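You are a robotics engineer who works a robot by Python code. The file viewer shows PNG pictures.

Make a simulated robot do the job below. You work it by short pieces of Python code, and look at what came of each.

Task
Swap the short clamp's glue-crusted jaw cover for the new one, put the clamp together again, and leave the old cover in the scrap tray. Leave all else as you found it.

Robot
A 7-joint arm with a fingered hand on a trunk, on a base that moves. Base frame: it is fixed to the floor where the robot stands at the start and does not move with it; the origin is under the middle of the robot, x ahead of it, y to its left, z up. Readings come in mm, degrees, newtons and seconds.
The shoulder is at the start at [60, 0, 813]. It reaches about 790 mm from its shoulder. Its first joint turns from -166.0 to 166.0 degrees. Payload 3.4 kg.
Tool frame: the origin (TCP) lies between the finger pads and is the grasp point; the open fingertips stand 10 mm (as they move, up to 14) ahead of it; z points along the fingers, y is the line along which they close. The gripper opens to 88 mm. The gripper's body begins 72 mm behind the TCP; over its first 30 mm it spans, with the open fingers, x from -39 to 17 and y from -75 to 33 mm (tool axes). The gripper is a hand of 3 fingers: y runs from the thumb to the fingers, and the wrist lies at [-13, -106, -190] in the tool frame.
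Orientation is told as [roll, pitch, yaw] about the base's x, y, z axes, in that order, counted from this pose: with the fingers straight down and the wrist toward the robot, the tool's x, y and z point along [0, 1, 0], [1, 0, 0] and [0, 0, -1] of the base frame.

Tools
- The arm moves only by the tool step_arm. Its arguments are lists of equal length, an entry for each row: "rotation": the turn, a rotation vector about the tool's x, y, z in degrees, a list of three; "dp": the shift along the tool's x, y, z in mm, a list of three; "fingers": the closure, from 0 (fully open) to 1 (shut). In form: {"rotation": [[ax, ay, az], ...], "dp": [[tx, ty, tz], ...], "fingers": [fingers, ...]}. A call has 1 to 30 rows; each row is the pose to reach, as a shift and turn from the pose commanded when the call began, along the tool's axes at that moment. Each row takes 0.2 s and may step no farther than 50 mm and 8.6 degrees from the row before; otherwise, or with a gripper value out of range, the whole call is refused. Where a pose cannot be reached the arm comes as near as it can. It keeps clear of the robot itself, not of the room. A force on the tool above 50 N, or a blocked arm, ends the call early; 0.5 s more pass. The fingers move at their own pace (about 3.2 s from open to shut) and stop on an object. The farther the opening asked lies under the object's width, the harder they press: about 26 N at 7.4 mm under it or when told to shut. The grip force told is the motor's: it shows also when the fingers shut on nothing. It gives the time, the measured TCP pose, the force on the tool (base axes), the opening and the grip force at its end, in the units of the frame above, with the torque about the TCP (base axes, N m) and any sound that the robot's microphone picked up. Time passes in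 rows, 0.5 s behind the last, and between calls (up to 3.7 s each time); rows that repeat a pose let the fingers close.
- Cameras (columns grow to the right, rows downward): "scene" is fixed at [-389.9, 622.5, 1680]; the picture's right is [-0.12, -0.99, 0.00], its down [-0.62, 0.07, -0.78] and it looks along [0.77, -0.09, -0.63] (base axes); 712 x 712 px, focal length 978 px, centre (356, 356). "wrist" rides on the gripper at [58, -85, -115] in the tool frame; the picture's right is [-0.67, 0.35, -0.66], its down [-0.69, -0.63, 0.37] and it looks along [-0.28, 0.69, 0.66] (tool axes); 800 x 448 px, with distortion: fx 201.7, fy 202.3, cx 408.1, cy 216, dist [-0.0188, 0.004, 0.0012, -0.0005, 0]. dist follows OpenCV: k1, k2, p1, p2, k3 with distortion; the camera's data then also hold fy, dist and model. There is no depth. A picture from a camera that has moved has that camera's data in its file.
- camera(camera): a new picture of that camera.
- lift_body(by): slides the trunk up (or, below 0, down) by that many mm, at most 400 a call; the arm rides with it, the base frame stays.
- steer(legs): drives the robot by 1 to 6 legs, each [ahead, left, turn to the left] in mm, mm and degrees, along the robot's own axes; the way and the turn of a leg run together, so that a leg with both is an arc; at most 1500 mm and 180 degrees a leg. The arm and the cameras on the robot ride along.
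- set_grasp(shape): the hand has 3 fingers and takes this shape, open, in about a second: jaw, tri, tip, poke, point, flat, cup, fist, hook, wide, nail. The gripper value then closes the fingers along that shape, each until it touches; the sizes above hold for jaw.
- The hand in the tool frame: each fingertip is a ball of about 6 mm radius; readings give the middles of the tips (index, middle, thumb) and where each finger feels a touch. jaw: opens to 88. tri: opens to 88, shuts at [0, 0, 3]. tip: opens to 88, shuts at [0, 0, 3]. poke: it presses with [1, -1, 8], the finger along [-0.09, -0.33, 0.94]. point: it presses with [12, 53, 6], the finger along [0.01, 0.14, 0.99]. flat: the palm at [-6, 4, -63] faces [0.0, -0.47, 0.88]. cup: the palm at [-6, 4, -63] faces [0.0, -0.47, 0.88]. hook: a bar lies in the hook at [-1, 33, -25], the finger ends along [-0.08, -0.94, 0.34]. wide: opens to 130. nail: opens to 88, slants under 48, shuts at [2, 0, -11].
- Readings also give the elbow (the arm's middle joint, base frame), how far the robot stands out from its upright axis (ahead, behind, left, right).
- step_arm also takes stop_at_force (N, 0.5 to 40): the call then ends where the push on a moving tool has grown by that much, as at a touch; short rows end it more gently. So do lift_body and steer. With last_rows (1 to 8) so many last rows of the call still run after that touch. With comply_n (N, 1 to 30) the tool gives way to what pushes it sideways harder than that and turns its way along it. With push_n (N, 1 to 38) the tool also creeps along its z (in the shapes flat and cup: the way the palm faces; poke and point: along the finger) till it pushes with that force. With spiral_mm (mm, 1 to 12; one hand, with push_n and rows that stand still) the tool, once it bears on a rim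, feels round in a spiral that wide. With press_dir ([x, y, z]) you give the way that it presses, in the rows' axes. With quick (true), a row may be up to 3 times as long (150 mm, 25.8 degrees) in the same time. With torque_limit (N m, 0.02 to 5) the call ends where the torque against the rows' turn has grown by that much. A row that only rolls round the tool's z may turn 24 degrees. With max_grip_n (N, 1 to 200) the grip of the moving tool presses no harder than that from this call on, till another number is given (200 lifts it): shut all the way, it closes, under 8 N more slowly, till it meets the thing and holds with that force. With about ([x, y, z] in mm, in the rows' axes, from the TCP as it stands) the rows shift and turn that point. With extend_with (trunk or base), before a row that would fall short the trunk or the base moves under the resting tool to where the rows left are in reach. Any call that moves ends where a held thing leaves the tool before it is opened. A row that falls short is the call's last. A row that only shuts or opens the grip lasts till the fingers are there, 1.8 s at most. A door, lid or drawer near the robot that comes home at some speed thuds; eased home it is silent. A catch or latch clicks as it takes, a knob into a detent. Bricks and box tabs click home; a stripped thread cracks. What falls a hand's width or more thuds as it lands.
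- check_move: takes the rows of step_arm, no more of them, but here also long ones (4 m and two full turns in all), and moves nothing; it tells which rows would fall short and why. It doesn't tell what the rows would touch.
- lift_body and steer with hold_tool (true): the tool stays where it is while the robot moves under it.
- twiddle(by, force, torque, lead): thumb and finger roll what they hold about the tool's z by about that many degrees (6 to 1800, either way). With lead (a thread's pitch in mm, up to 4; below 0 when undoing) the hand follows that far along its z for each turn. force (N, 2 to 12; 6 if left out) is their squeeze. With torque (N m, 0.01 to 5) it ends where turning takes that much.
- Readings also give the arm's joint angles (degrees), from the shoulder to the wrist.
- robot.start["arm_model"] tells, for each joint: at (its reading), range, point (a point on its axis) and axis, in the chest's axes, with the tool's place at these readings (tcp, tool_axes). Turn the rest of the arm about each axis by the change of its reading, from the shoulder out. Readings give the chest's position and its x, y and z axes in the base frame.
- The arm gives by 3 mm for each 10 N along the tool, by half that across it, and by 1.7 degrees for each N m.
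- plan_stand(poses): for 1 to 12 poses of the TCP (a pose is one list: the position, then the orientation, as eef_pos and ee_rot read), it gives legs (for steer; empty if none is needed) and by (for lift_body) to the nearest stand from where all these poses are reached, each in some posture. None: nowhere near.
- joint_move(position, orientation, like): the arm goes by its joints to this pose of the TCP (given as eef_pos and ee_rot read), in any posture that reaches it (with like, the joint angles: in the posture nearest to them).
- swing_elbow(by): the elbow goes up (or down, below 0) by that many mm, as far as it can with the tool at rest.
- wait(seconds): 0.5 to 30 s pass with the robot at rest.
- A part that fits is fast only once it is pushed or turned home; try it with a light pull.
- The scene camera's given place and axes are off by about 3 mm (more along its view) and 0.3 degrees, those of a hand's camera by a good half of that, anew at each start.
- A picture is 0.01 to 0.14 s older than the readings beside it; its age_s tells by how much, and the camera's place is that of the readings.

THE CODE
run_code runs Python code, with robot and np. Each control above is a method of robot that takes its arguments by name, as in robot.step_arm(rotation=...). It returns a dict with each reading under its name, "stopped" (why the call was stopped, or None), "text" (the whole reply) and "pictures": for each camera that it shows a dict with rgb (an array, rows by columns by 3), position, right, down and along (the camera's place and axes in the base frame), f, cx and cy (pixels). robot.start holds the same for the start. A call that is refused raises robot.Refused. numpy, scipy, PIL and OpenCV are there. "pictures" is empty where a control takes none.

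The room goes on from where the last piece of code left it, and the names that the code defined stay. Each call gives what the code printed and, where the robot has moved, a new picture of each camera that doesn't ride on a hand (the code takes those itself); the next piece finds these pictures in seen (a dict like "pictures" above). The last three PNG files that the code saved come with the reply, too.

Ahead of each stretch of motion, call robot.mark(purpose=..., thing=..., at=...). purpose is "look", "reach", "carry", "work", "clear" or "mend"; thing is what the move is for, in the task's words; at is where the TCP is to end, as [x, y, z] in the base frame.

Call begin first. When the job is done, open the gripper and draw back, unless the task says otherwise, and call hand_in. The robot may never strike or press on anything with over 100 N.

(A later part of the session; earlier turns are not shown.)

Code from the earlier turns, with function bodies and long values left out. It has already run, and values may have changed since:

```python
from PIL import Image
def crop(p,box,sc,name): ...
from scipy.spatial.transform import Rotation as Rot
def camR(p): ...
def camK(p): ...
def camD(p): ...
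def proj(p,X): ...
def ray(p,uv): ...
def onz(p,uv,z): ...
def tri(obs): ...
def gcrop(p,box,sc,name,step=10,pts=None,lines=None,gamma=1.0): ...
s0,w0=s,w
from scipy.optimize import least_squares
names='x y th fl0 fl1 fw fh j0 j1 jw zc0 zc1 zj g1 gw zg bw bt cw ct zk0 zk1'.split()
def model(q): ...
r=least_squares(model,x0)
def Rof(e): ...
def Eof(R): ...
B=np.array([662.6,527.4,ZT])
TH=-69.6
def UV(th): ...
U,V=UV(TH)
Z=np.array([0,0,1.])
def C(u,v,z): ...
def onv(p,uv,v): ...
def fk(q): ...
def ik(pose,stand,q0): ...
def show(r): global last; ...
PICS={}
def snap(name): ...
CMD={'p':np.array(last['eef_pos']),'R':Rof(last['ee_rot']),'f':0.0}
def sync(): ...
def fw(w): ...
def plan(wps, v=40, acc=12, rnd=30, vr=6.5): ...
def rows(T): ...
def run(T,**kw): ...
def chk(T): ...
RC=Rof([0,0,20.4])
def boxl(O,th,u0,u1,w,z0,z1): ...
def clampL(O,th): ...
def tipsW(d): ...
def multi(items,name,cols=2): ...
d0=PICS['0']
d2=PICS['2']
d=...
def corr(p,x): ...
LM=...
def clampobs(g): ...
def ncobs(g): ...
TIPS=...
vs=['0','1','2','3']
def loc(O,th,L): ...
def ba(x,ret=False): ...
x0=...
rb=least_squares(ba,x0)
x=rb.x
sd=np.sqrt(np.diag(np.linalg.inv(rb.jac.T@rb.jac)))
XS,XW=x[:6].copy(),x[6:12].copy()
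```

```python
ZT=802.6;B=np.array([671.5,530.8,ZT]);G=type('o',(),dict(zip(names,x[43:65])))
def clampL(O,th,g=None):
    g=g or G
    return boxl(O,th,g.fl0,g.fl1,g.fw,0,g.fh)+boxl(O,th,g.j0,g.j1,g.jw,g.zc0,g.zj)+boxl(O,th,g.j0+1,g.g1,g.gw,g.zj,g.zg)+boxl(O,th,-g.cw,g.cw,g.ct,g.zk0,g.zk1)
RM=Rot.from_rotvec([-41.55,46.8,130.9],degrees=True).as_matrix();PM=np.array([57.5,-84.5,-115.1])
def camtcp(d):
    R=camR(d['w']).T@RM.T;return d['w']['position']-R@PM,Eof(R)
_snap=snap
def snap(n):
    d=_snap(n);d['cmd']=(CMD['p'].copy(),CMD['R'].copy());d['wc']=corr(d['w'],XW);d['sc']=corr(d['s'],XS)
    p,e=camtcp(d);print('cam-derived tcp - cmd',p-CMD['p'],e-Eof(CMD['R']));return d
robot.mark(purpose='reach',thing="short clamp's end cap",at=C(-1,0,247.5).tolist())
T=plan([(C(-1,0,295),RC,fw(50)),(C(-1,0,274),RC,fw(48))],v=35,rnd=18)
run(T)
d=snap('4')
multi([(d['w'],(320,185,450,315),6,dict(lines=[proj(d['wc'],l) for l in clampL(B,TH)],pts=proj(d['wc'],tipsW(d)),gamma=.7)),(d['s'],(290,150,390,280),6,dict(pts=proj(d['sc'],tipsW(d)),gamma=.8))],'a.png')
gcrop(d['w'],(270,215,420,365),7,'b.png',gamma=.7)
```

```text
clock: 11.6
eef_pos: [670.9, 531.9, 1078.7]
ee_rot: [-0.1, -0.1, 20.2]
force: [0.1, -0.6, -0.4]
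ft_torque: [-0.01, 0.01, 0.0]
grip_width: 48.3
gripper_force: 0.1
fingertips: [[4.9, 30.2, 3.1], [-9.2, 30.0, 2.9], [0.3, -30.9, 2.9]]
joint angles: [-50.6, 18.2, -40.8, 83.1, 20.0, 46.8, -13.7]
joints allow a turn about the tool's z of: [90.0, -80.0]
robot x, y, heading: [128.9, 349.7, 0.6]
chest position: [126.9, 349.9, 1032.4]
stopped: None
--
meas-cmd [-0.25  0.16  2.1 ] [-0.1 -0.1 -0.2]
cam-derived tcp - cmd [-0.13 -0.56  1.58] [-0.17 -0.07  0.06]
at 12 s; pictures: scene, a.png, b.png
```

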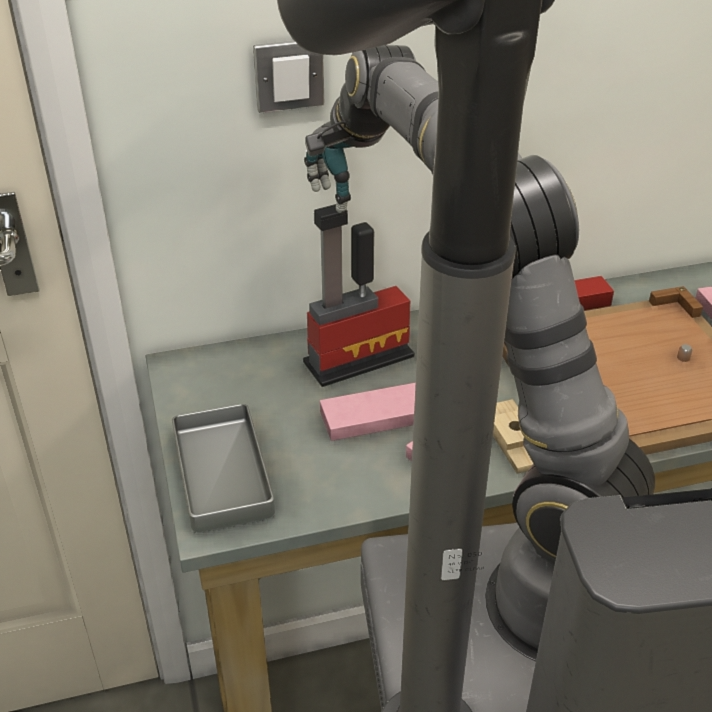

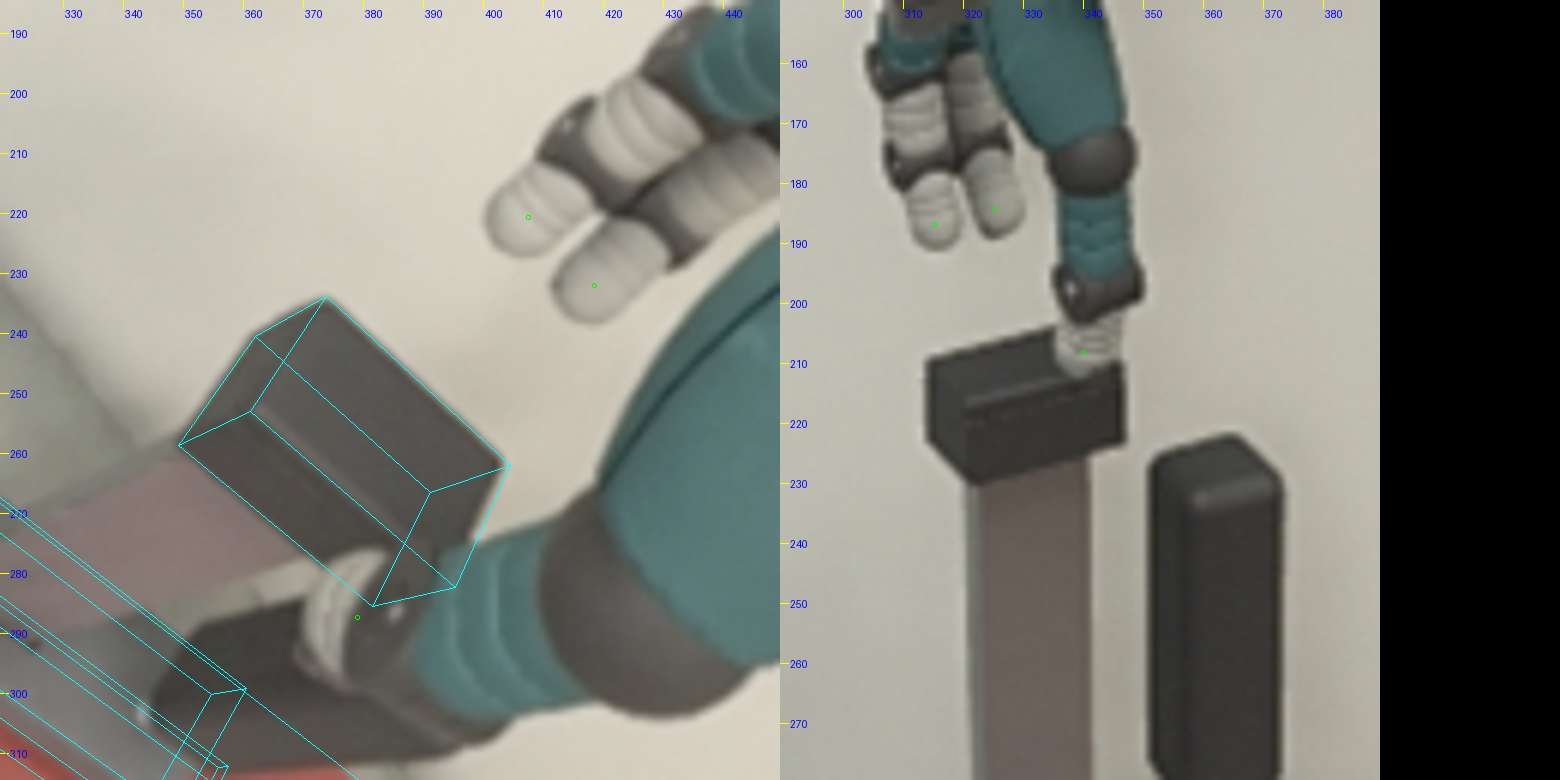

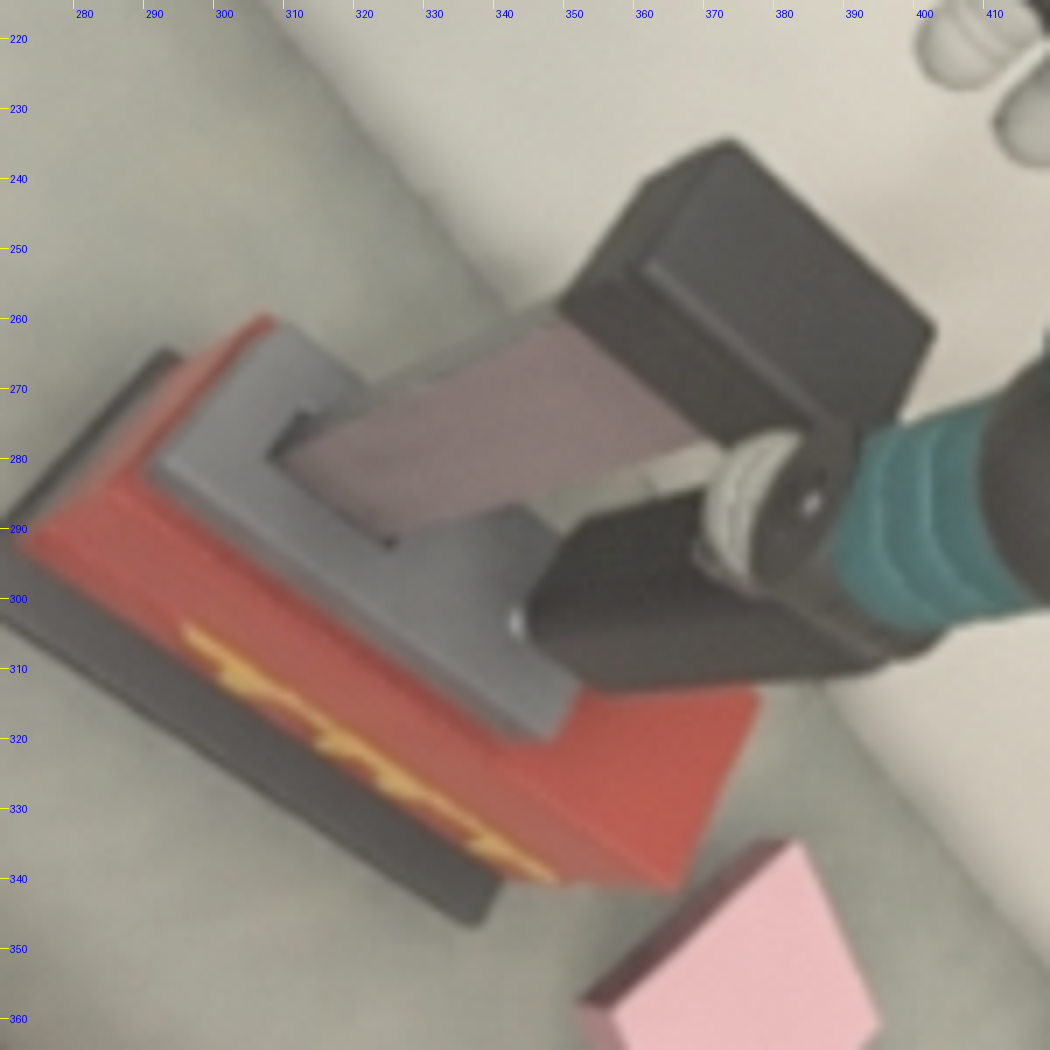

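```python
def hold(f=None,n=1,T=None):
    p,R,f0=(CMD['p'],CMD['R'],CMD['f']) if not T else T[-1]
    return [(p,R,f0 if f is None else f)]*n
T=plan([(C(-1,0,246),RC,fw(34))],v=15,acc=8)
T+=hold(1.0,2,T)
run(T)
d=snap('5')
multi([(d['w'],(320,185,450,315),6,dict(lines=[proj(d['wc'],l) for l in clampL(B,TH)],pts=proj(d['wc'],tipsW(d)),gamma=.7)),(d['s'],(290,150,390,280),6,dict(pts=proj(d['sc'],tipsW(d)),lines=[proj(d['sc'],l) for l in clampL(B,TH)],gamma=.8))],'a.png')
```

```text
clock: 14.7
eef_pos: [670.0, 531.4, 1050.0]
ee_rot: [-0.1, 0.0, 20.5]
force: [-1.5, 1.5, 0.2]
mean force: [-0.64, 0.66, 0.3]
ft_torque: [0.01, -0.02, 0.11]
grip_width: 17.6
gripper_force: 25.8
fingertips: [[2.3, 14.7, 3.4], [-10.3, 15.5, 2.8], [-0.1, -13.0, 1.9]]
touch: [[2.7, 11.9, 3.0], [-10.5, 11.6, 3.9], [0.4, -10.5, 2.2]]
joint angles: [-50.3, 18.4, -39.6, 88.0, 21.1, 41.7, -15.2]
joints allow a turn about the tool's z of: [100.0, -80.0]
robot x, y, heading: [128.9, 349.7, 0.6]
chest position: [126.8, 350.2, 1032.4]
stopped: None
--
meas-cmd [-1.15 -0.34  1.4 ] [-0.1  0.   0.1]
cam-derived tcp - cmd [-1.19 -0.29  1.61] [-0.22 -0.13  0.29]
at 15 s; pictures: scene, a.png
```

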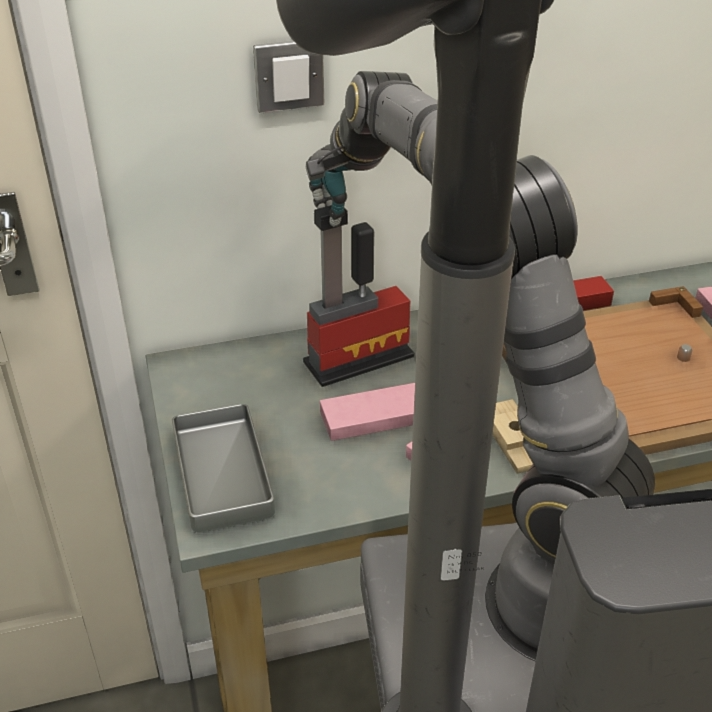

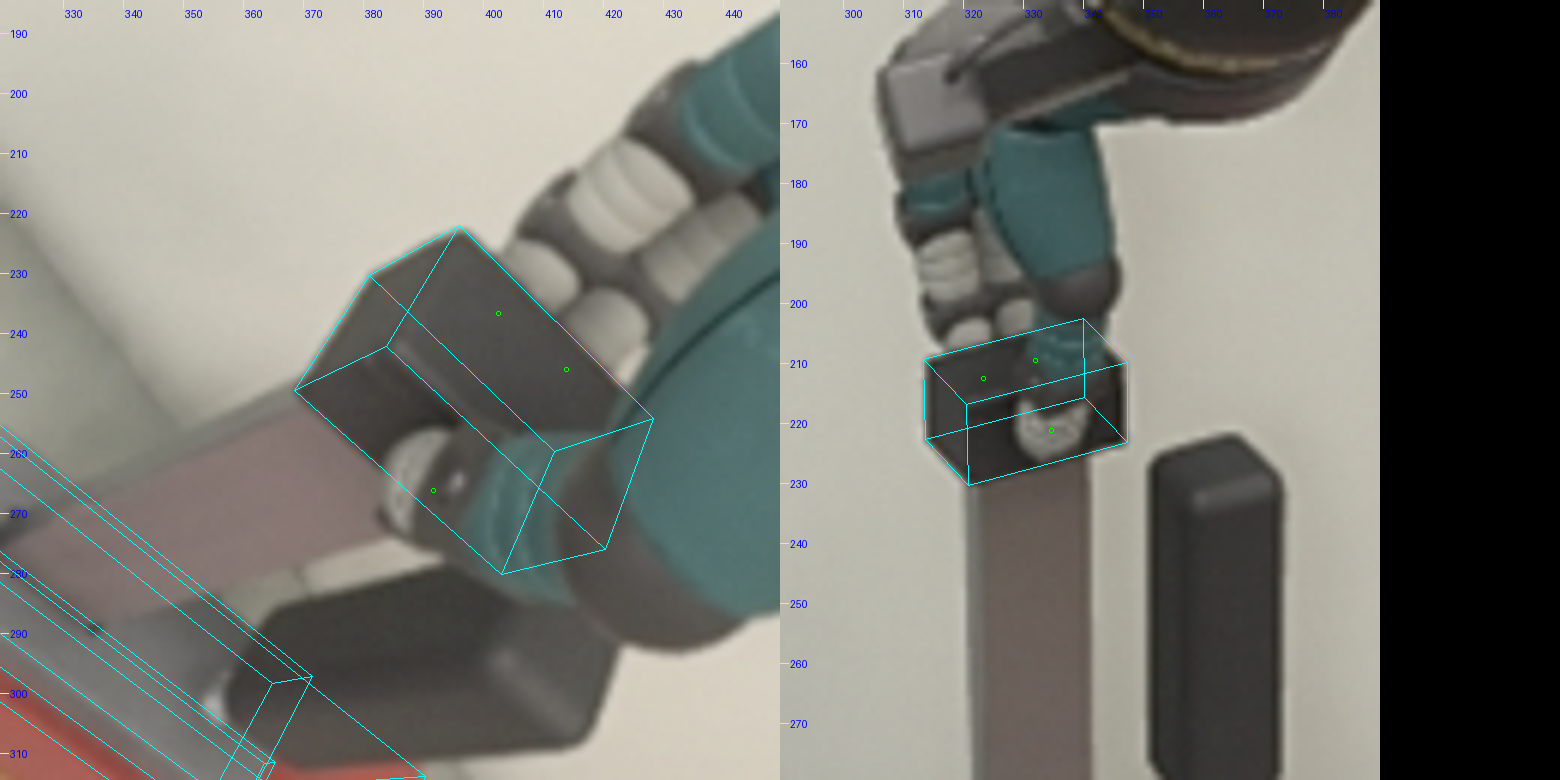

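```python
robot.mark(purpose='work',thing="short clamp's end cap",at=C(-1,0,278).tolist())
T=plan([(C(-1,0,255),RC,1.0)],v=2.5,acc=2.5)
run(T,stop_at_force=25)
d=snap('6')
def view(d,wb=(320,185,450,315),sb=(290,150,390,280),sc=6,L=None,name='a.png',ss=None):
    L=clampL(B,TH) if L is None else L
    multi([(d['w'],wb,sc,dict(lines=[proj(d['wc'],l) for l in L],gamma=.7)),(d['s'],sb,ss or sc,dict(lines=[proj(d['sc'],l) for l in L],gamma=.8))],name)
view(d,sb=(285,185,425,395),ss=4)
```

```text
clock: 16.0
eef_pos: [670.7, 532.0, 1058.6]
ee_rot: [-0.1, 0.0, 20.5]
force: [-2.0, 2.1, -2.3]
ft_torque: [-0.01, -0.01, 0.03]
grip_width: 16.7
gripper_force: 26.6
fingertips: [[2.3, 14.7, 3.4], [-10.3, 15.5, 2.8], [-0.1, -13.0, 1.9]]
touch: [[2.1, 13.0, 3.3], [-8.9, 11.9, 1.8], [0.4, -9.0, 2.5]]
joint angles: [-50.3, 18.1, -39.8, 86.8, 20.5, 43.1, -14.6]
joints allow a turn about the tool's z of: [100.0, -80.0]
robot x, y, heading: [128.9, 349.7, 0.6]
chest position: [126.0, 349.7, 1031.9]
heard: pop
stopped: None
--
meas-cmd [-0.45  0.26  1.  ] [-0.1  0.   0.1]
cam-derived tcp - cmd [ 0.23 -0.92  0.59] [-0.13 -0.04  0.16]
at 16 s; pictures: scene, a.png
```

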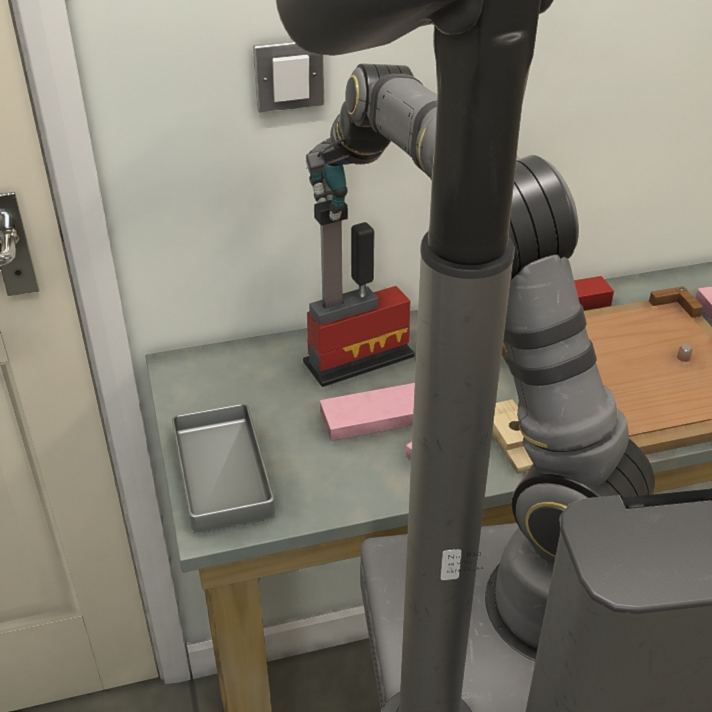

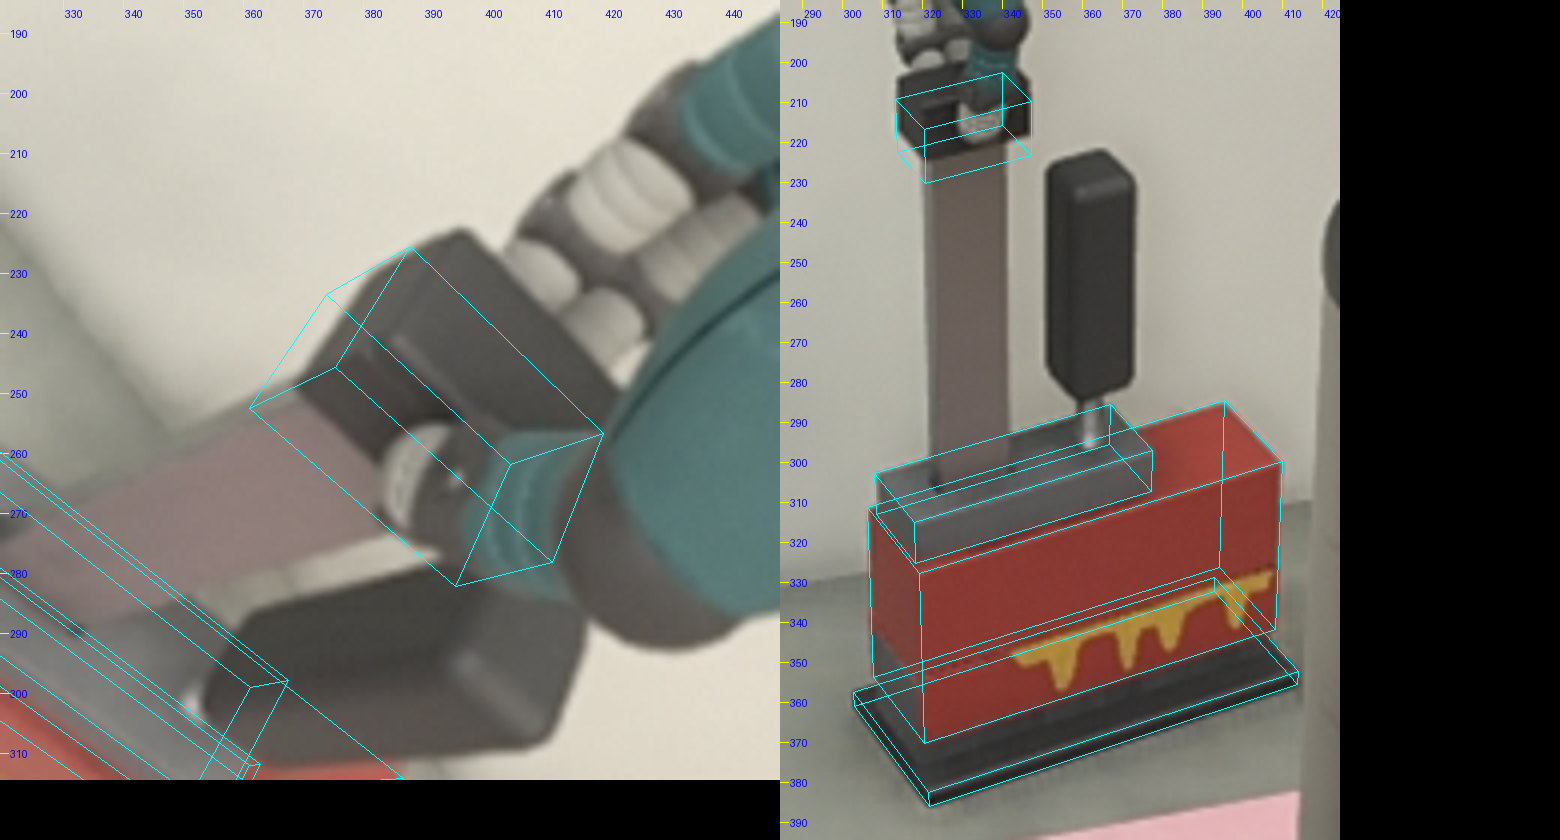

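```python
sc0=corr(s0,XS)
print([onz(sc0,uv,ZT+31) for uv in [(172,416),(245,403),(273,501),(190,517)]])
CAPP=(-100,-26)
robot.mark(purpose='carry',thing="short clamp's end cap",at=C(*CAPP,11).tolist())
T=plan([(C(-1,0,288),RC,1.0),(C(-80,-21,280),RC,1.0),(C(*CAPP,150),RC,1.0),(C(*CAPP,19),RC,1.0)],v=40,acc=8,rnd=[15,35,50])
run(T)
d=snap('7')
def capL(O,th=TH): return boxl(O,th,-G.cw,G.cw,G.ct,0,G.zk1-G.zk0)
view(d,wb=(340,190,470,320),sb=(215,300,345,430),L=capL(C(CAPP[0]+1,CAPP[1],8)))
gcrop(d['w'],(0,0,800,448),1.6,'b.png',step=50)
```

```text
[array([559.59, 750.04, 833.6 ]), array([573.6 , 656.14, 833.6 ]), array([397.22, 628.99, 833.6 ]), array([383.83, 724.93, 833.6 ])]
clock: 19.7
eef_pos: [613.9, 614.2, 824.3]
ee_rot: [-0.2, 0.0, 20.3]
force: [0.1, -0.1, 0.2]
ft_torque: [0.0, 0.01, 0.03]
grip_width: 17.0
gripper_force: 25.7
fingertips: [[5.5, 13.7, 2.6], [-10.3, 15.5, 2.8], [-1.7, -12.5, 1.5]]
touch: [[4.4, 11.4, 3.3], [-10.0, 13.6, 3.8], [-1.9, -9.5, 1.5]]
joint angles: [-49.7, 35.1, -20.2, 107.3, 21.1, 3.7, -3.9]
joints allow a turn about the tool's z of: [120.0, -130.0]
robot x, y, heading: [128.9, 349.7, 0.6]
chest position: [126.0, 349.5, 1031.5]
stopped: None
--
meas-cmd [ 1.63 -1.27  2.7 ] [-0.2  0.  -0.1]
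cam-derived tcp - cmd [ 0.81 -1.15  1.96] [-0.23 -0.02  0.1 ]
at 20 s; pictures: scene, a.png, b.png
```

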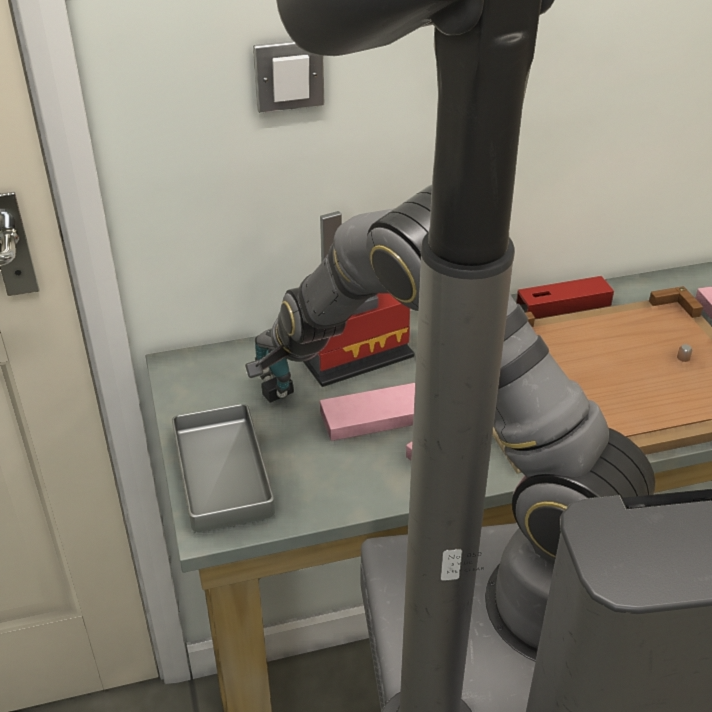

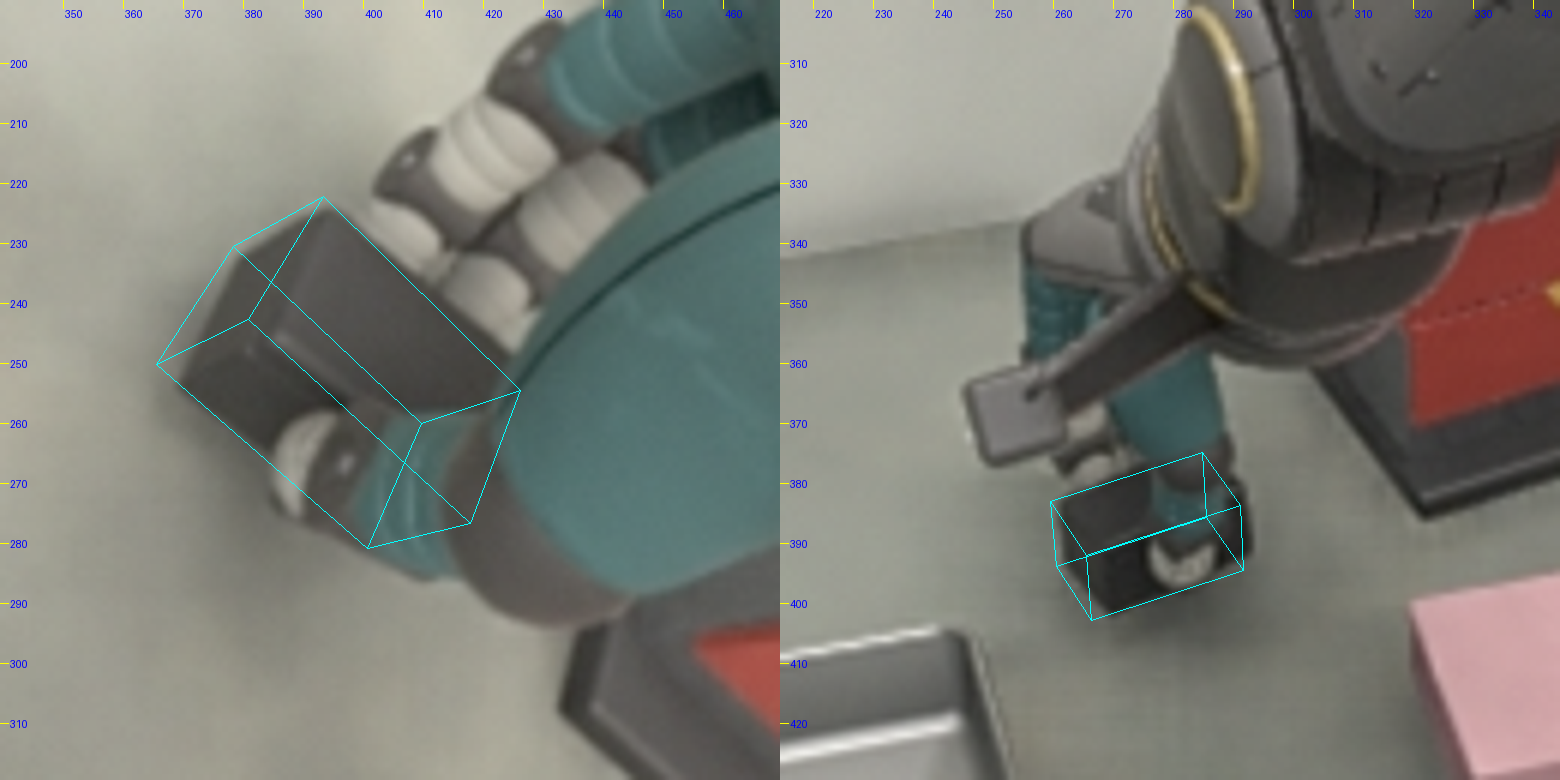

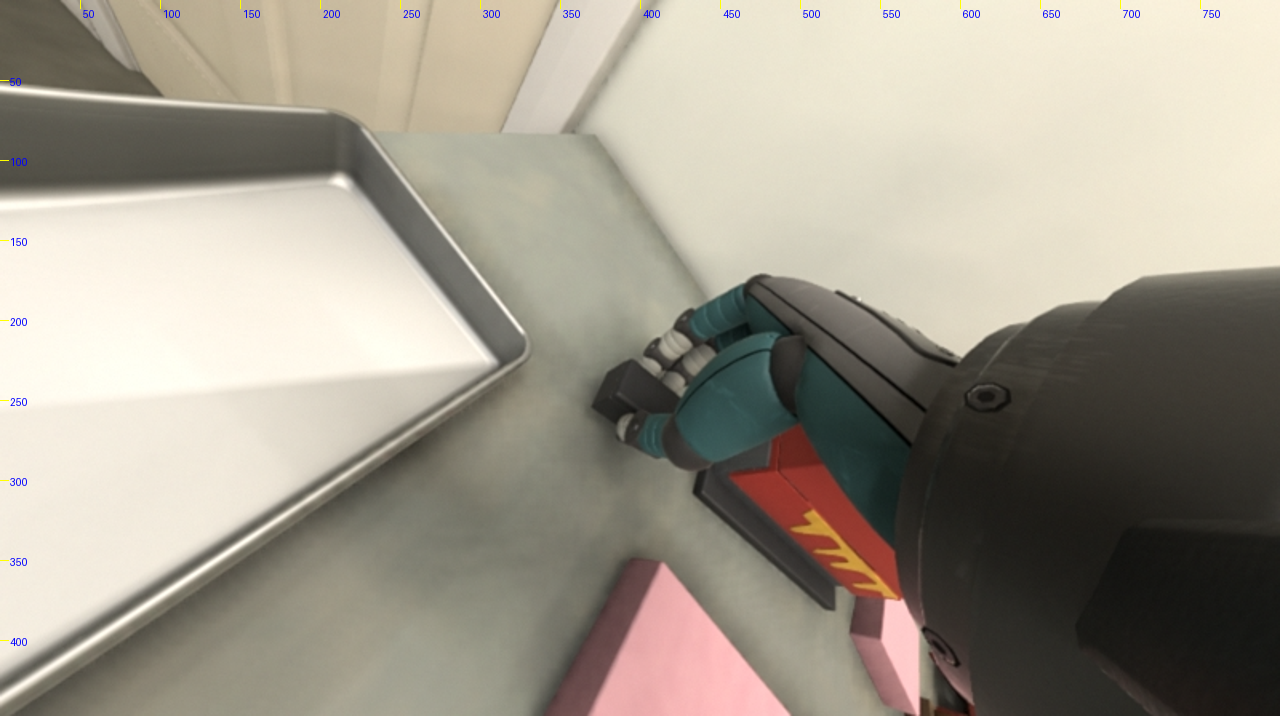

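```python
T=plan([(C(*CAPP,4),RC,1.0)],v=1.5,acc=3)
run(T,stop_at_force=2.5)
d=snap('8')
view(d,wb=(340,190,470,320),sb=(215,300,345,430),L=capL(C(CAPP[0]+1,CAPP[1],0)))
```

```text
clock: 21.9
eef_pos: [613.2, 614.5, 813.2]
ee_rot: [-0.1, 0.0, 20.2]
force: [0.2, 0.3, 2.4]
ft_torque: [0.03, 0.01, 0.02]
grip_width: 16.9
gripper_force: 26.1
fingertips: [[6.0, 13.9, 3.3], [-10.3, 15.5, 2.8], [0.4, -14.9, 2.1]]
touch: [[6.5, 11.0, 3.1], [-9.7, 12.8, 2.9], [-0.2, -10.1, 1.9]]
joint angles: [-48.8, 36.2, -18.9, 107.5, 21.2, 2.1, -3.9]
joints allow a turn about the tool's z of: [120.0, -130.0]
robot x, y, heading: [128.9, 349.7, 0.6]
chest position: [126.0, 349.4, 1031.5]
stopped in row 9: the force on the tool changed by as much as was asked; the commanded pose now lies on the row's line, as far along as the tool got
stopped: stopped in row 9: the force on the tool changed by as much as was asked; the commanded pose now lies on the row's line, as far along as the tool got
--
cam-derived tcp - cmd [-2.35 -0.68  0.87] [-0.03 -0.1   0.28]
at 22 s; pictures: scene, a.png
```

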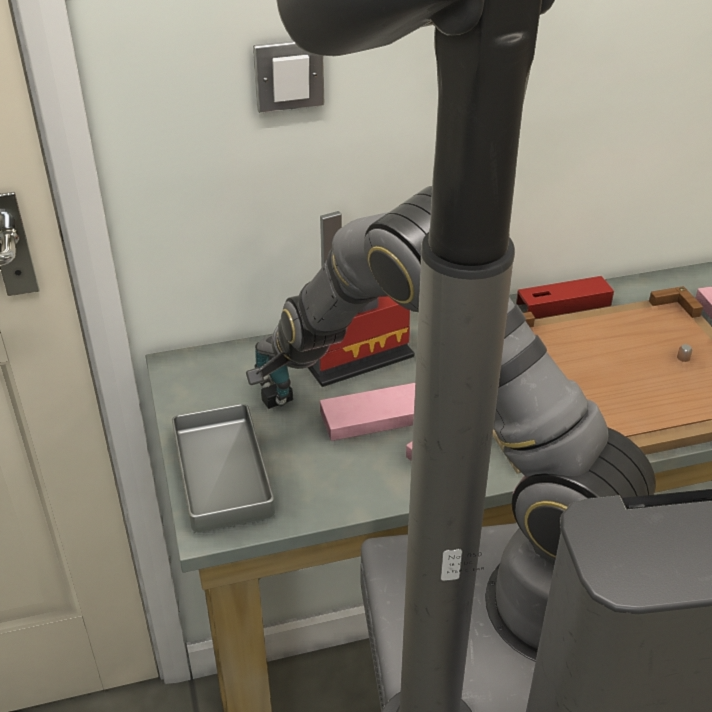

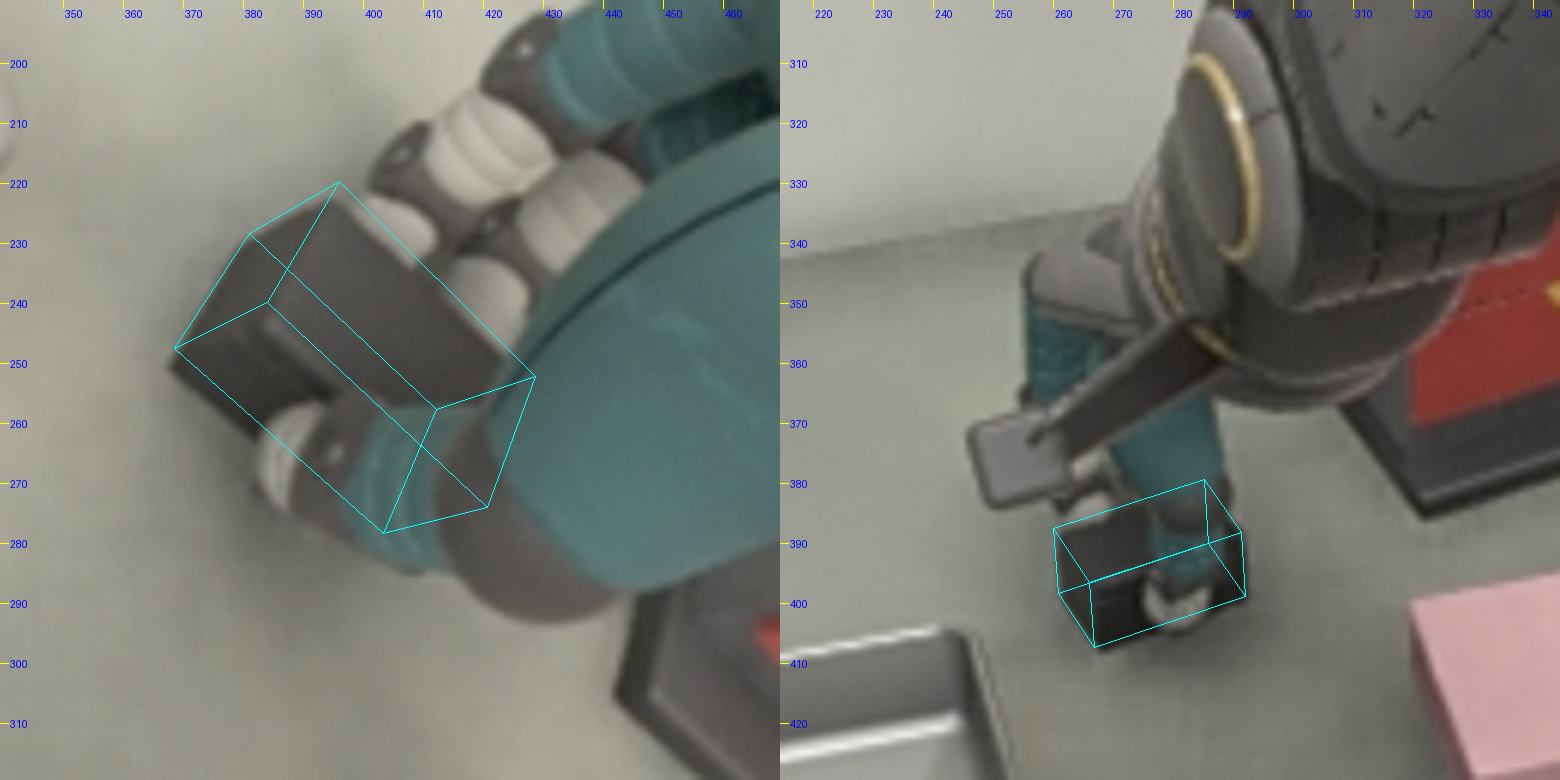

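```python
CMD['p']=C(*CAPP,813.4-ZT);CMD['R']=RC
def run(T,**kw):
    p0=CMD['p'].copy();R0_=CMD['R']
    r=robot.step_arm(**rows(T),**kw);show(r)
    CMD['p'],CMD['R'],CMD['f']=np.array(T[-1][0]),T[-1][1],T[-1][2]
    if r['stopped']:
        m=np.array(r['eef_pos']);P=[p0]+[t[0] for t in T];best=None
        for i in range(len(T)):
            a,b=P[i],P[i+1];dd=b-a;t=np.clip((m-a)@dd/max(dd@dd,1e-9),0,1);q=a+t*dd
            if best is None or np.linalg.norm(q-m)<best[0]:best=(np.linalg.norm(q-m),q,T[i][1],T[i][2])
        CMD['p'],CMD['R'],CMD['f']=best[1:]
    print('meas-cmd',np.array(r['eef_pos'])-CMD['p'],np.round(np.array(r['ee_rot'])-Eof(CMD['R']),2),'cmd uvz',uvz(CMD['p']))
    return r
def uvz(p): q=np.array(p)-B;return np.array([q@U,q@V,q[2]])
print('handle top',onv(sc0,(362,227.3),0),'screw',onv(sc0,(362,295.3),0))
robot.mark(purpose='clear',thing="short clamp's end cap",at=C(*CAPP,50).tolist())
T=hold(fw(42),1);CMD['f']=fw(42)
T+=plan([(C(*CAPP,50),RC,fw(44))],v=25,acc=10)
run(T)
snap('9')
robot.mark(purpose='reach',thing="short clamp's sliding jaw",at=C(43,0,190).tolist())
T=plan([(C(*CAPP,150),RC,fw(46)),(C(-75,-20,278),RC,fw(48)),(C(43,0,280),RC,fw(48)),(C(43,0,232),RC,fw(48))],v=40,acc=12,rnd=[40,30,22])
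run(T)
d=snap('10')
def jawL(O,th,hu=45,hw=11): return boxl(O,th,G.j0,G.j1,G.jw,0,G.zj-G.zc1)+boxl(O,th,G.j0+1,G.g1,G.gw,G.zj-G.zc1,G.zg-G.zc1)+boxl(O,th,hu-hw,hu+hw,hw,135-G.zc1,217-G.zc1)
def barL(O,th,zt=250,z0=110): return boxl(O,th,-G.bw,G.bw,G.bt,z0,zt)
view(d,wb=(270,150,450,330),sb=(285,170,425,350),sc=5,L=jawL(C(0,0,G.zc1),TH)+barL(B,TH))
multi([(d['w'],(300,160,440,310),7,dict(gamma=.7)),(PICS['8']['s'],(305,200,355,250),14,dict(gamma=.8,step=5))],'b.png')
multi([(PICS['9']['w'],(310,210,420,320),7,dict(gamma=.7)),(d['s'],(250,370,305,420),14,dict(gamma=.6,step=5))],'c.png')
```

```text
handle top [ 44.72   0.   216.28] screw [ 45.14  -0.   108.69]
clock: 24.5
eef_pos: [610.6, 613.4, 851.1]
ee_rot: [-0.2, 0.0, 20.3]
force: [0.1, 1.1, -0.4]
ft_torque: [0.0, 0.01, 0.02]
grip_width: 43.3
gripper_force: 0.1
fingertips: [[5.1, 27.8, 3.0], [-9.4, 26.9, 2.3], [0.4, -27.9, 2.2]]
joint angles: [-53.8, 31.1, -24.8, 108.2, 20.1, 7.6, -2.7]
joints allow a turn about the tool's z of: [120.0, -130.0]
robot x, y, heading: [128.9, 349.7, 0.6]
chest position: [126.0, 349.5, 1031.5]
stopped: None
--
meas-cmd [-1.67 -2.07 -1.5 ] [-0.2  0.  -0.1] cmd uvz [-100.  -26.   50.]
cam-derived tcp - cmd [-2.2  -2.48 -1.03] [-0.19  0.01  0.05]
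clock: 27.8
eef_pos: [687.3, 487.0, 1034.0]
ee_rot: [-0.2, 0.0, 20.3]
force: [-0.3, 0.0, 0.1]
ft_torque: [-0.01, 0.03, 0.02]
grip_width: 46.8
gripper_force: 0.1
fingertips: [[5.4, 29.2, 2.7], [-9.3, 30.0, 3.3], [-0.3, -30.5, 1.9]]
joint angles: [-42.9, 19.8, -38.7, 89.1, 28.2, 40.8, -25.8]
joints allow a turn about the tool's z of: [100.0, -80.0]
robot x, y, heading: [128.9, 349.7, 0.6]
chest position: [126.1, 349.2, 1031.9]
stopped: None
--
meas-cmd [ 0.81 -3.5  -0.6 ] [-0.2  0.  -0.1] cmd uvz [ 43.   0. 232.]
cam-derived tcp - cmd [-0.8  -3.39  0.09] [-0.22 -0.05  0.02]
at 28 s; pictures: scene, a.png, b.png, c.png
```

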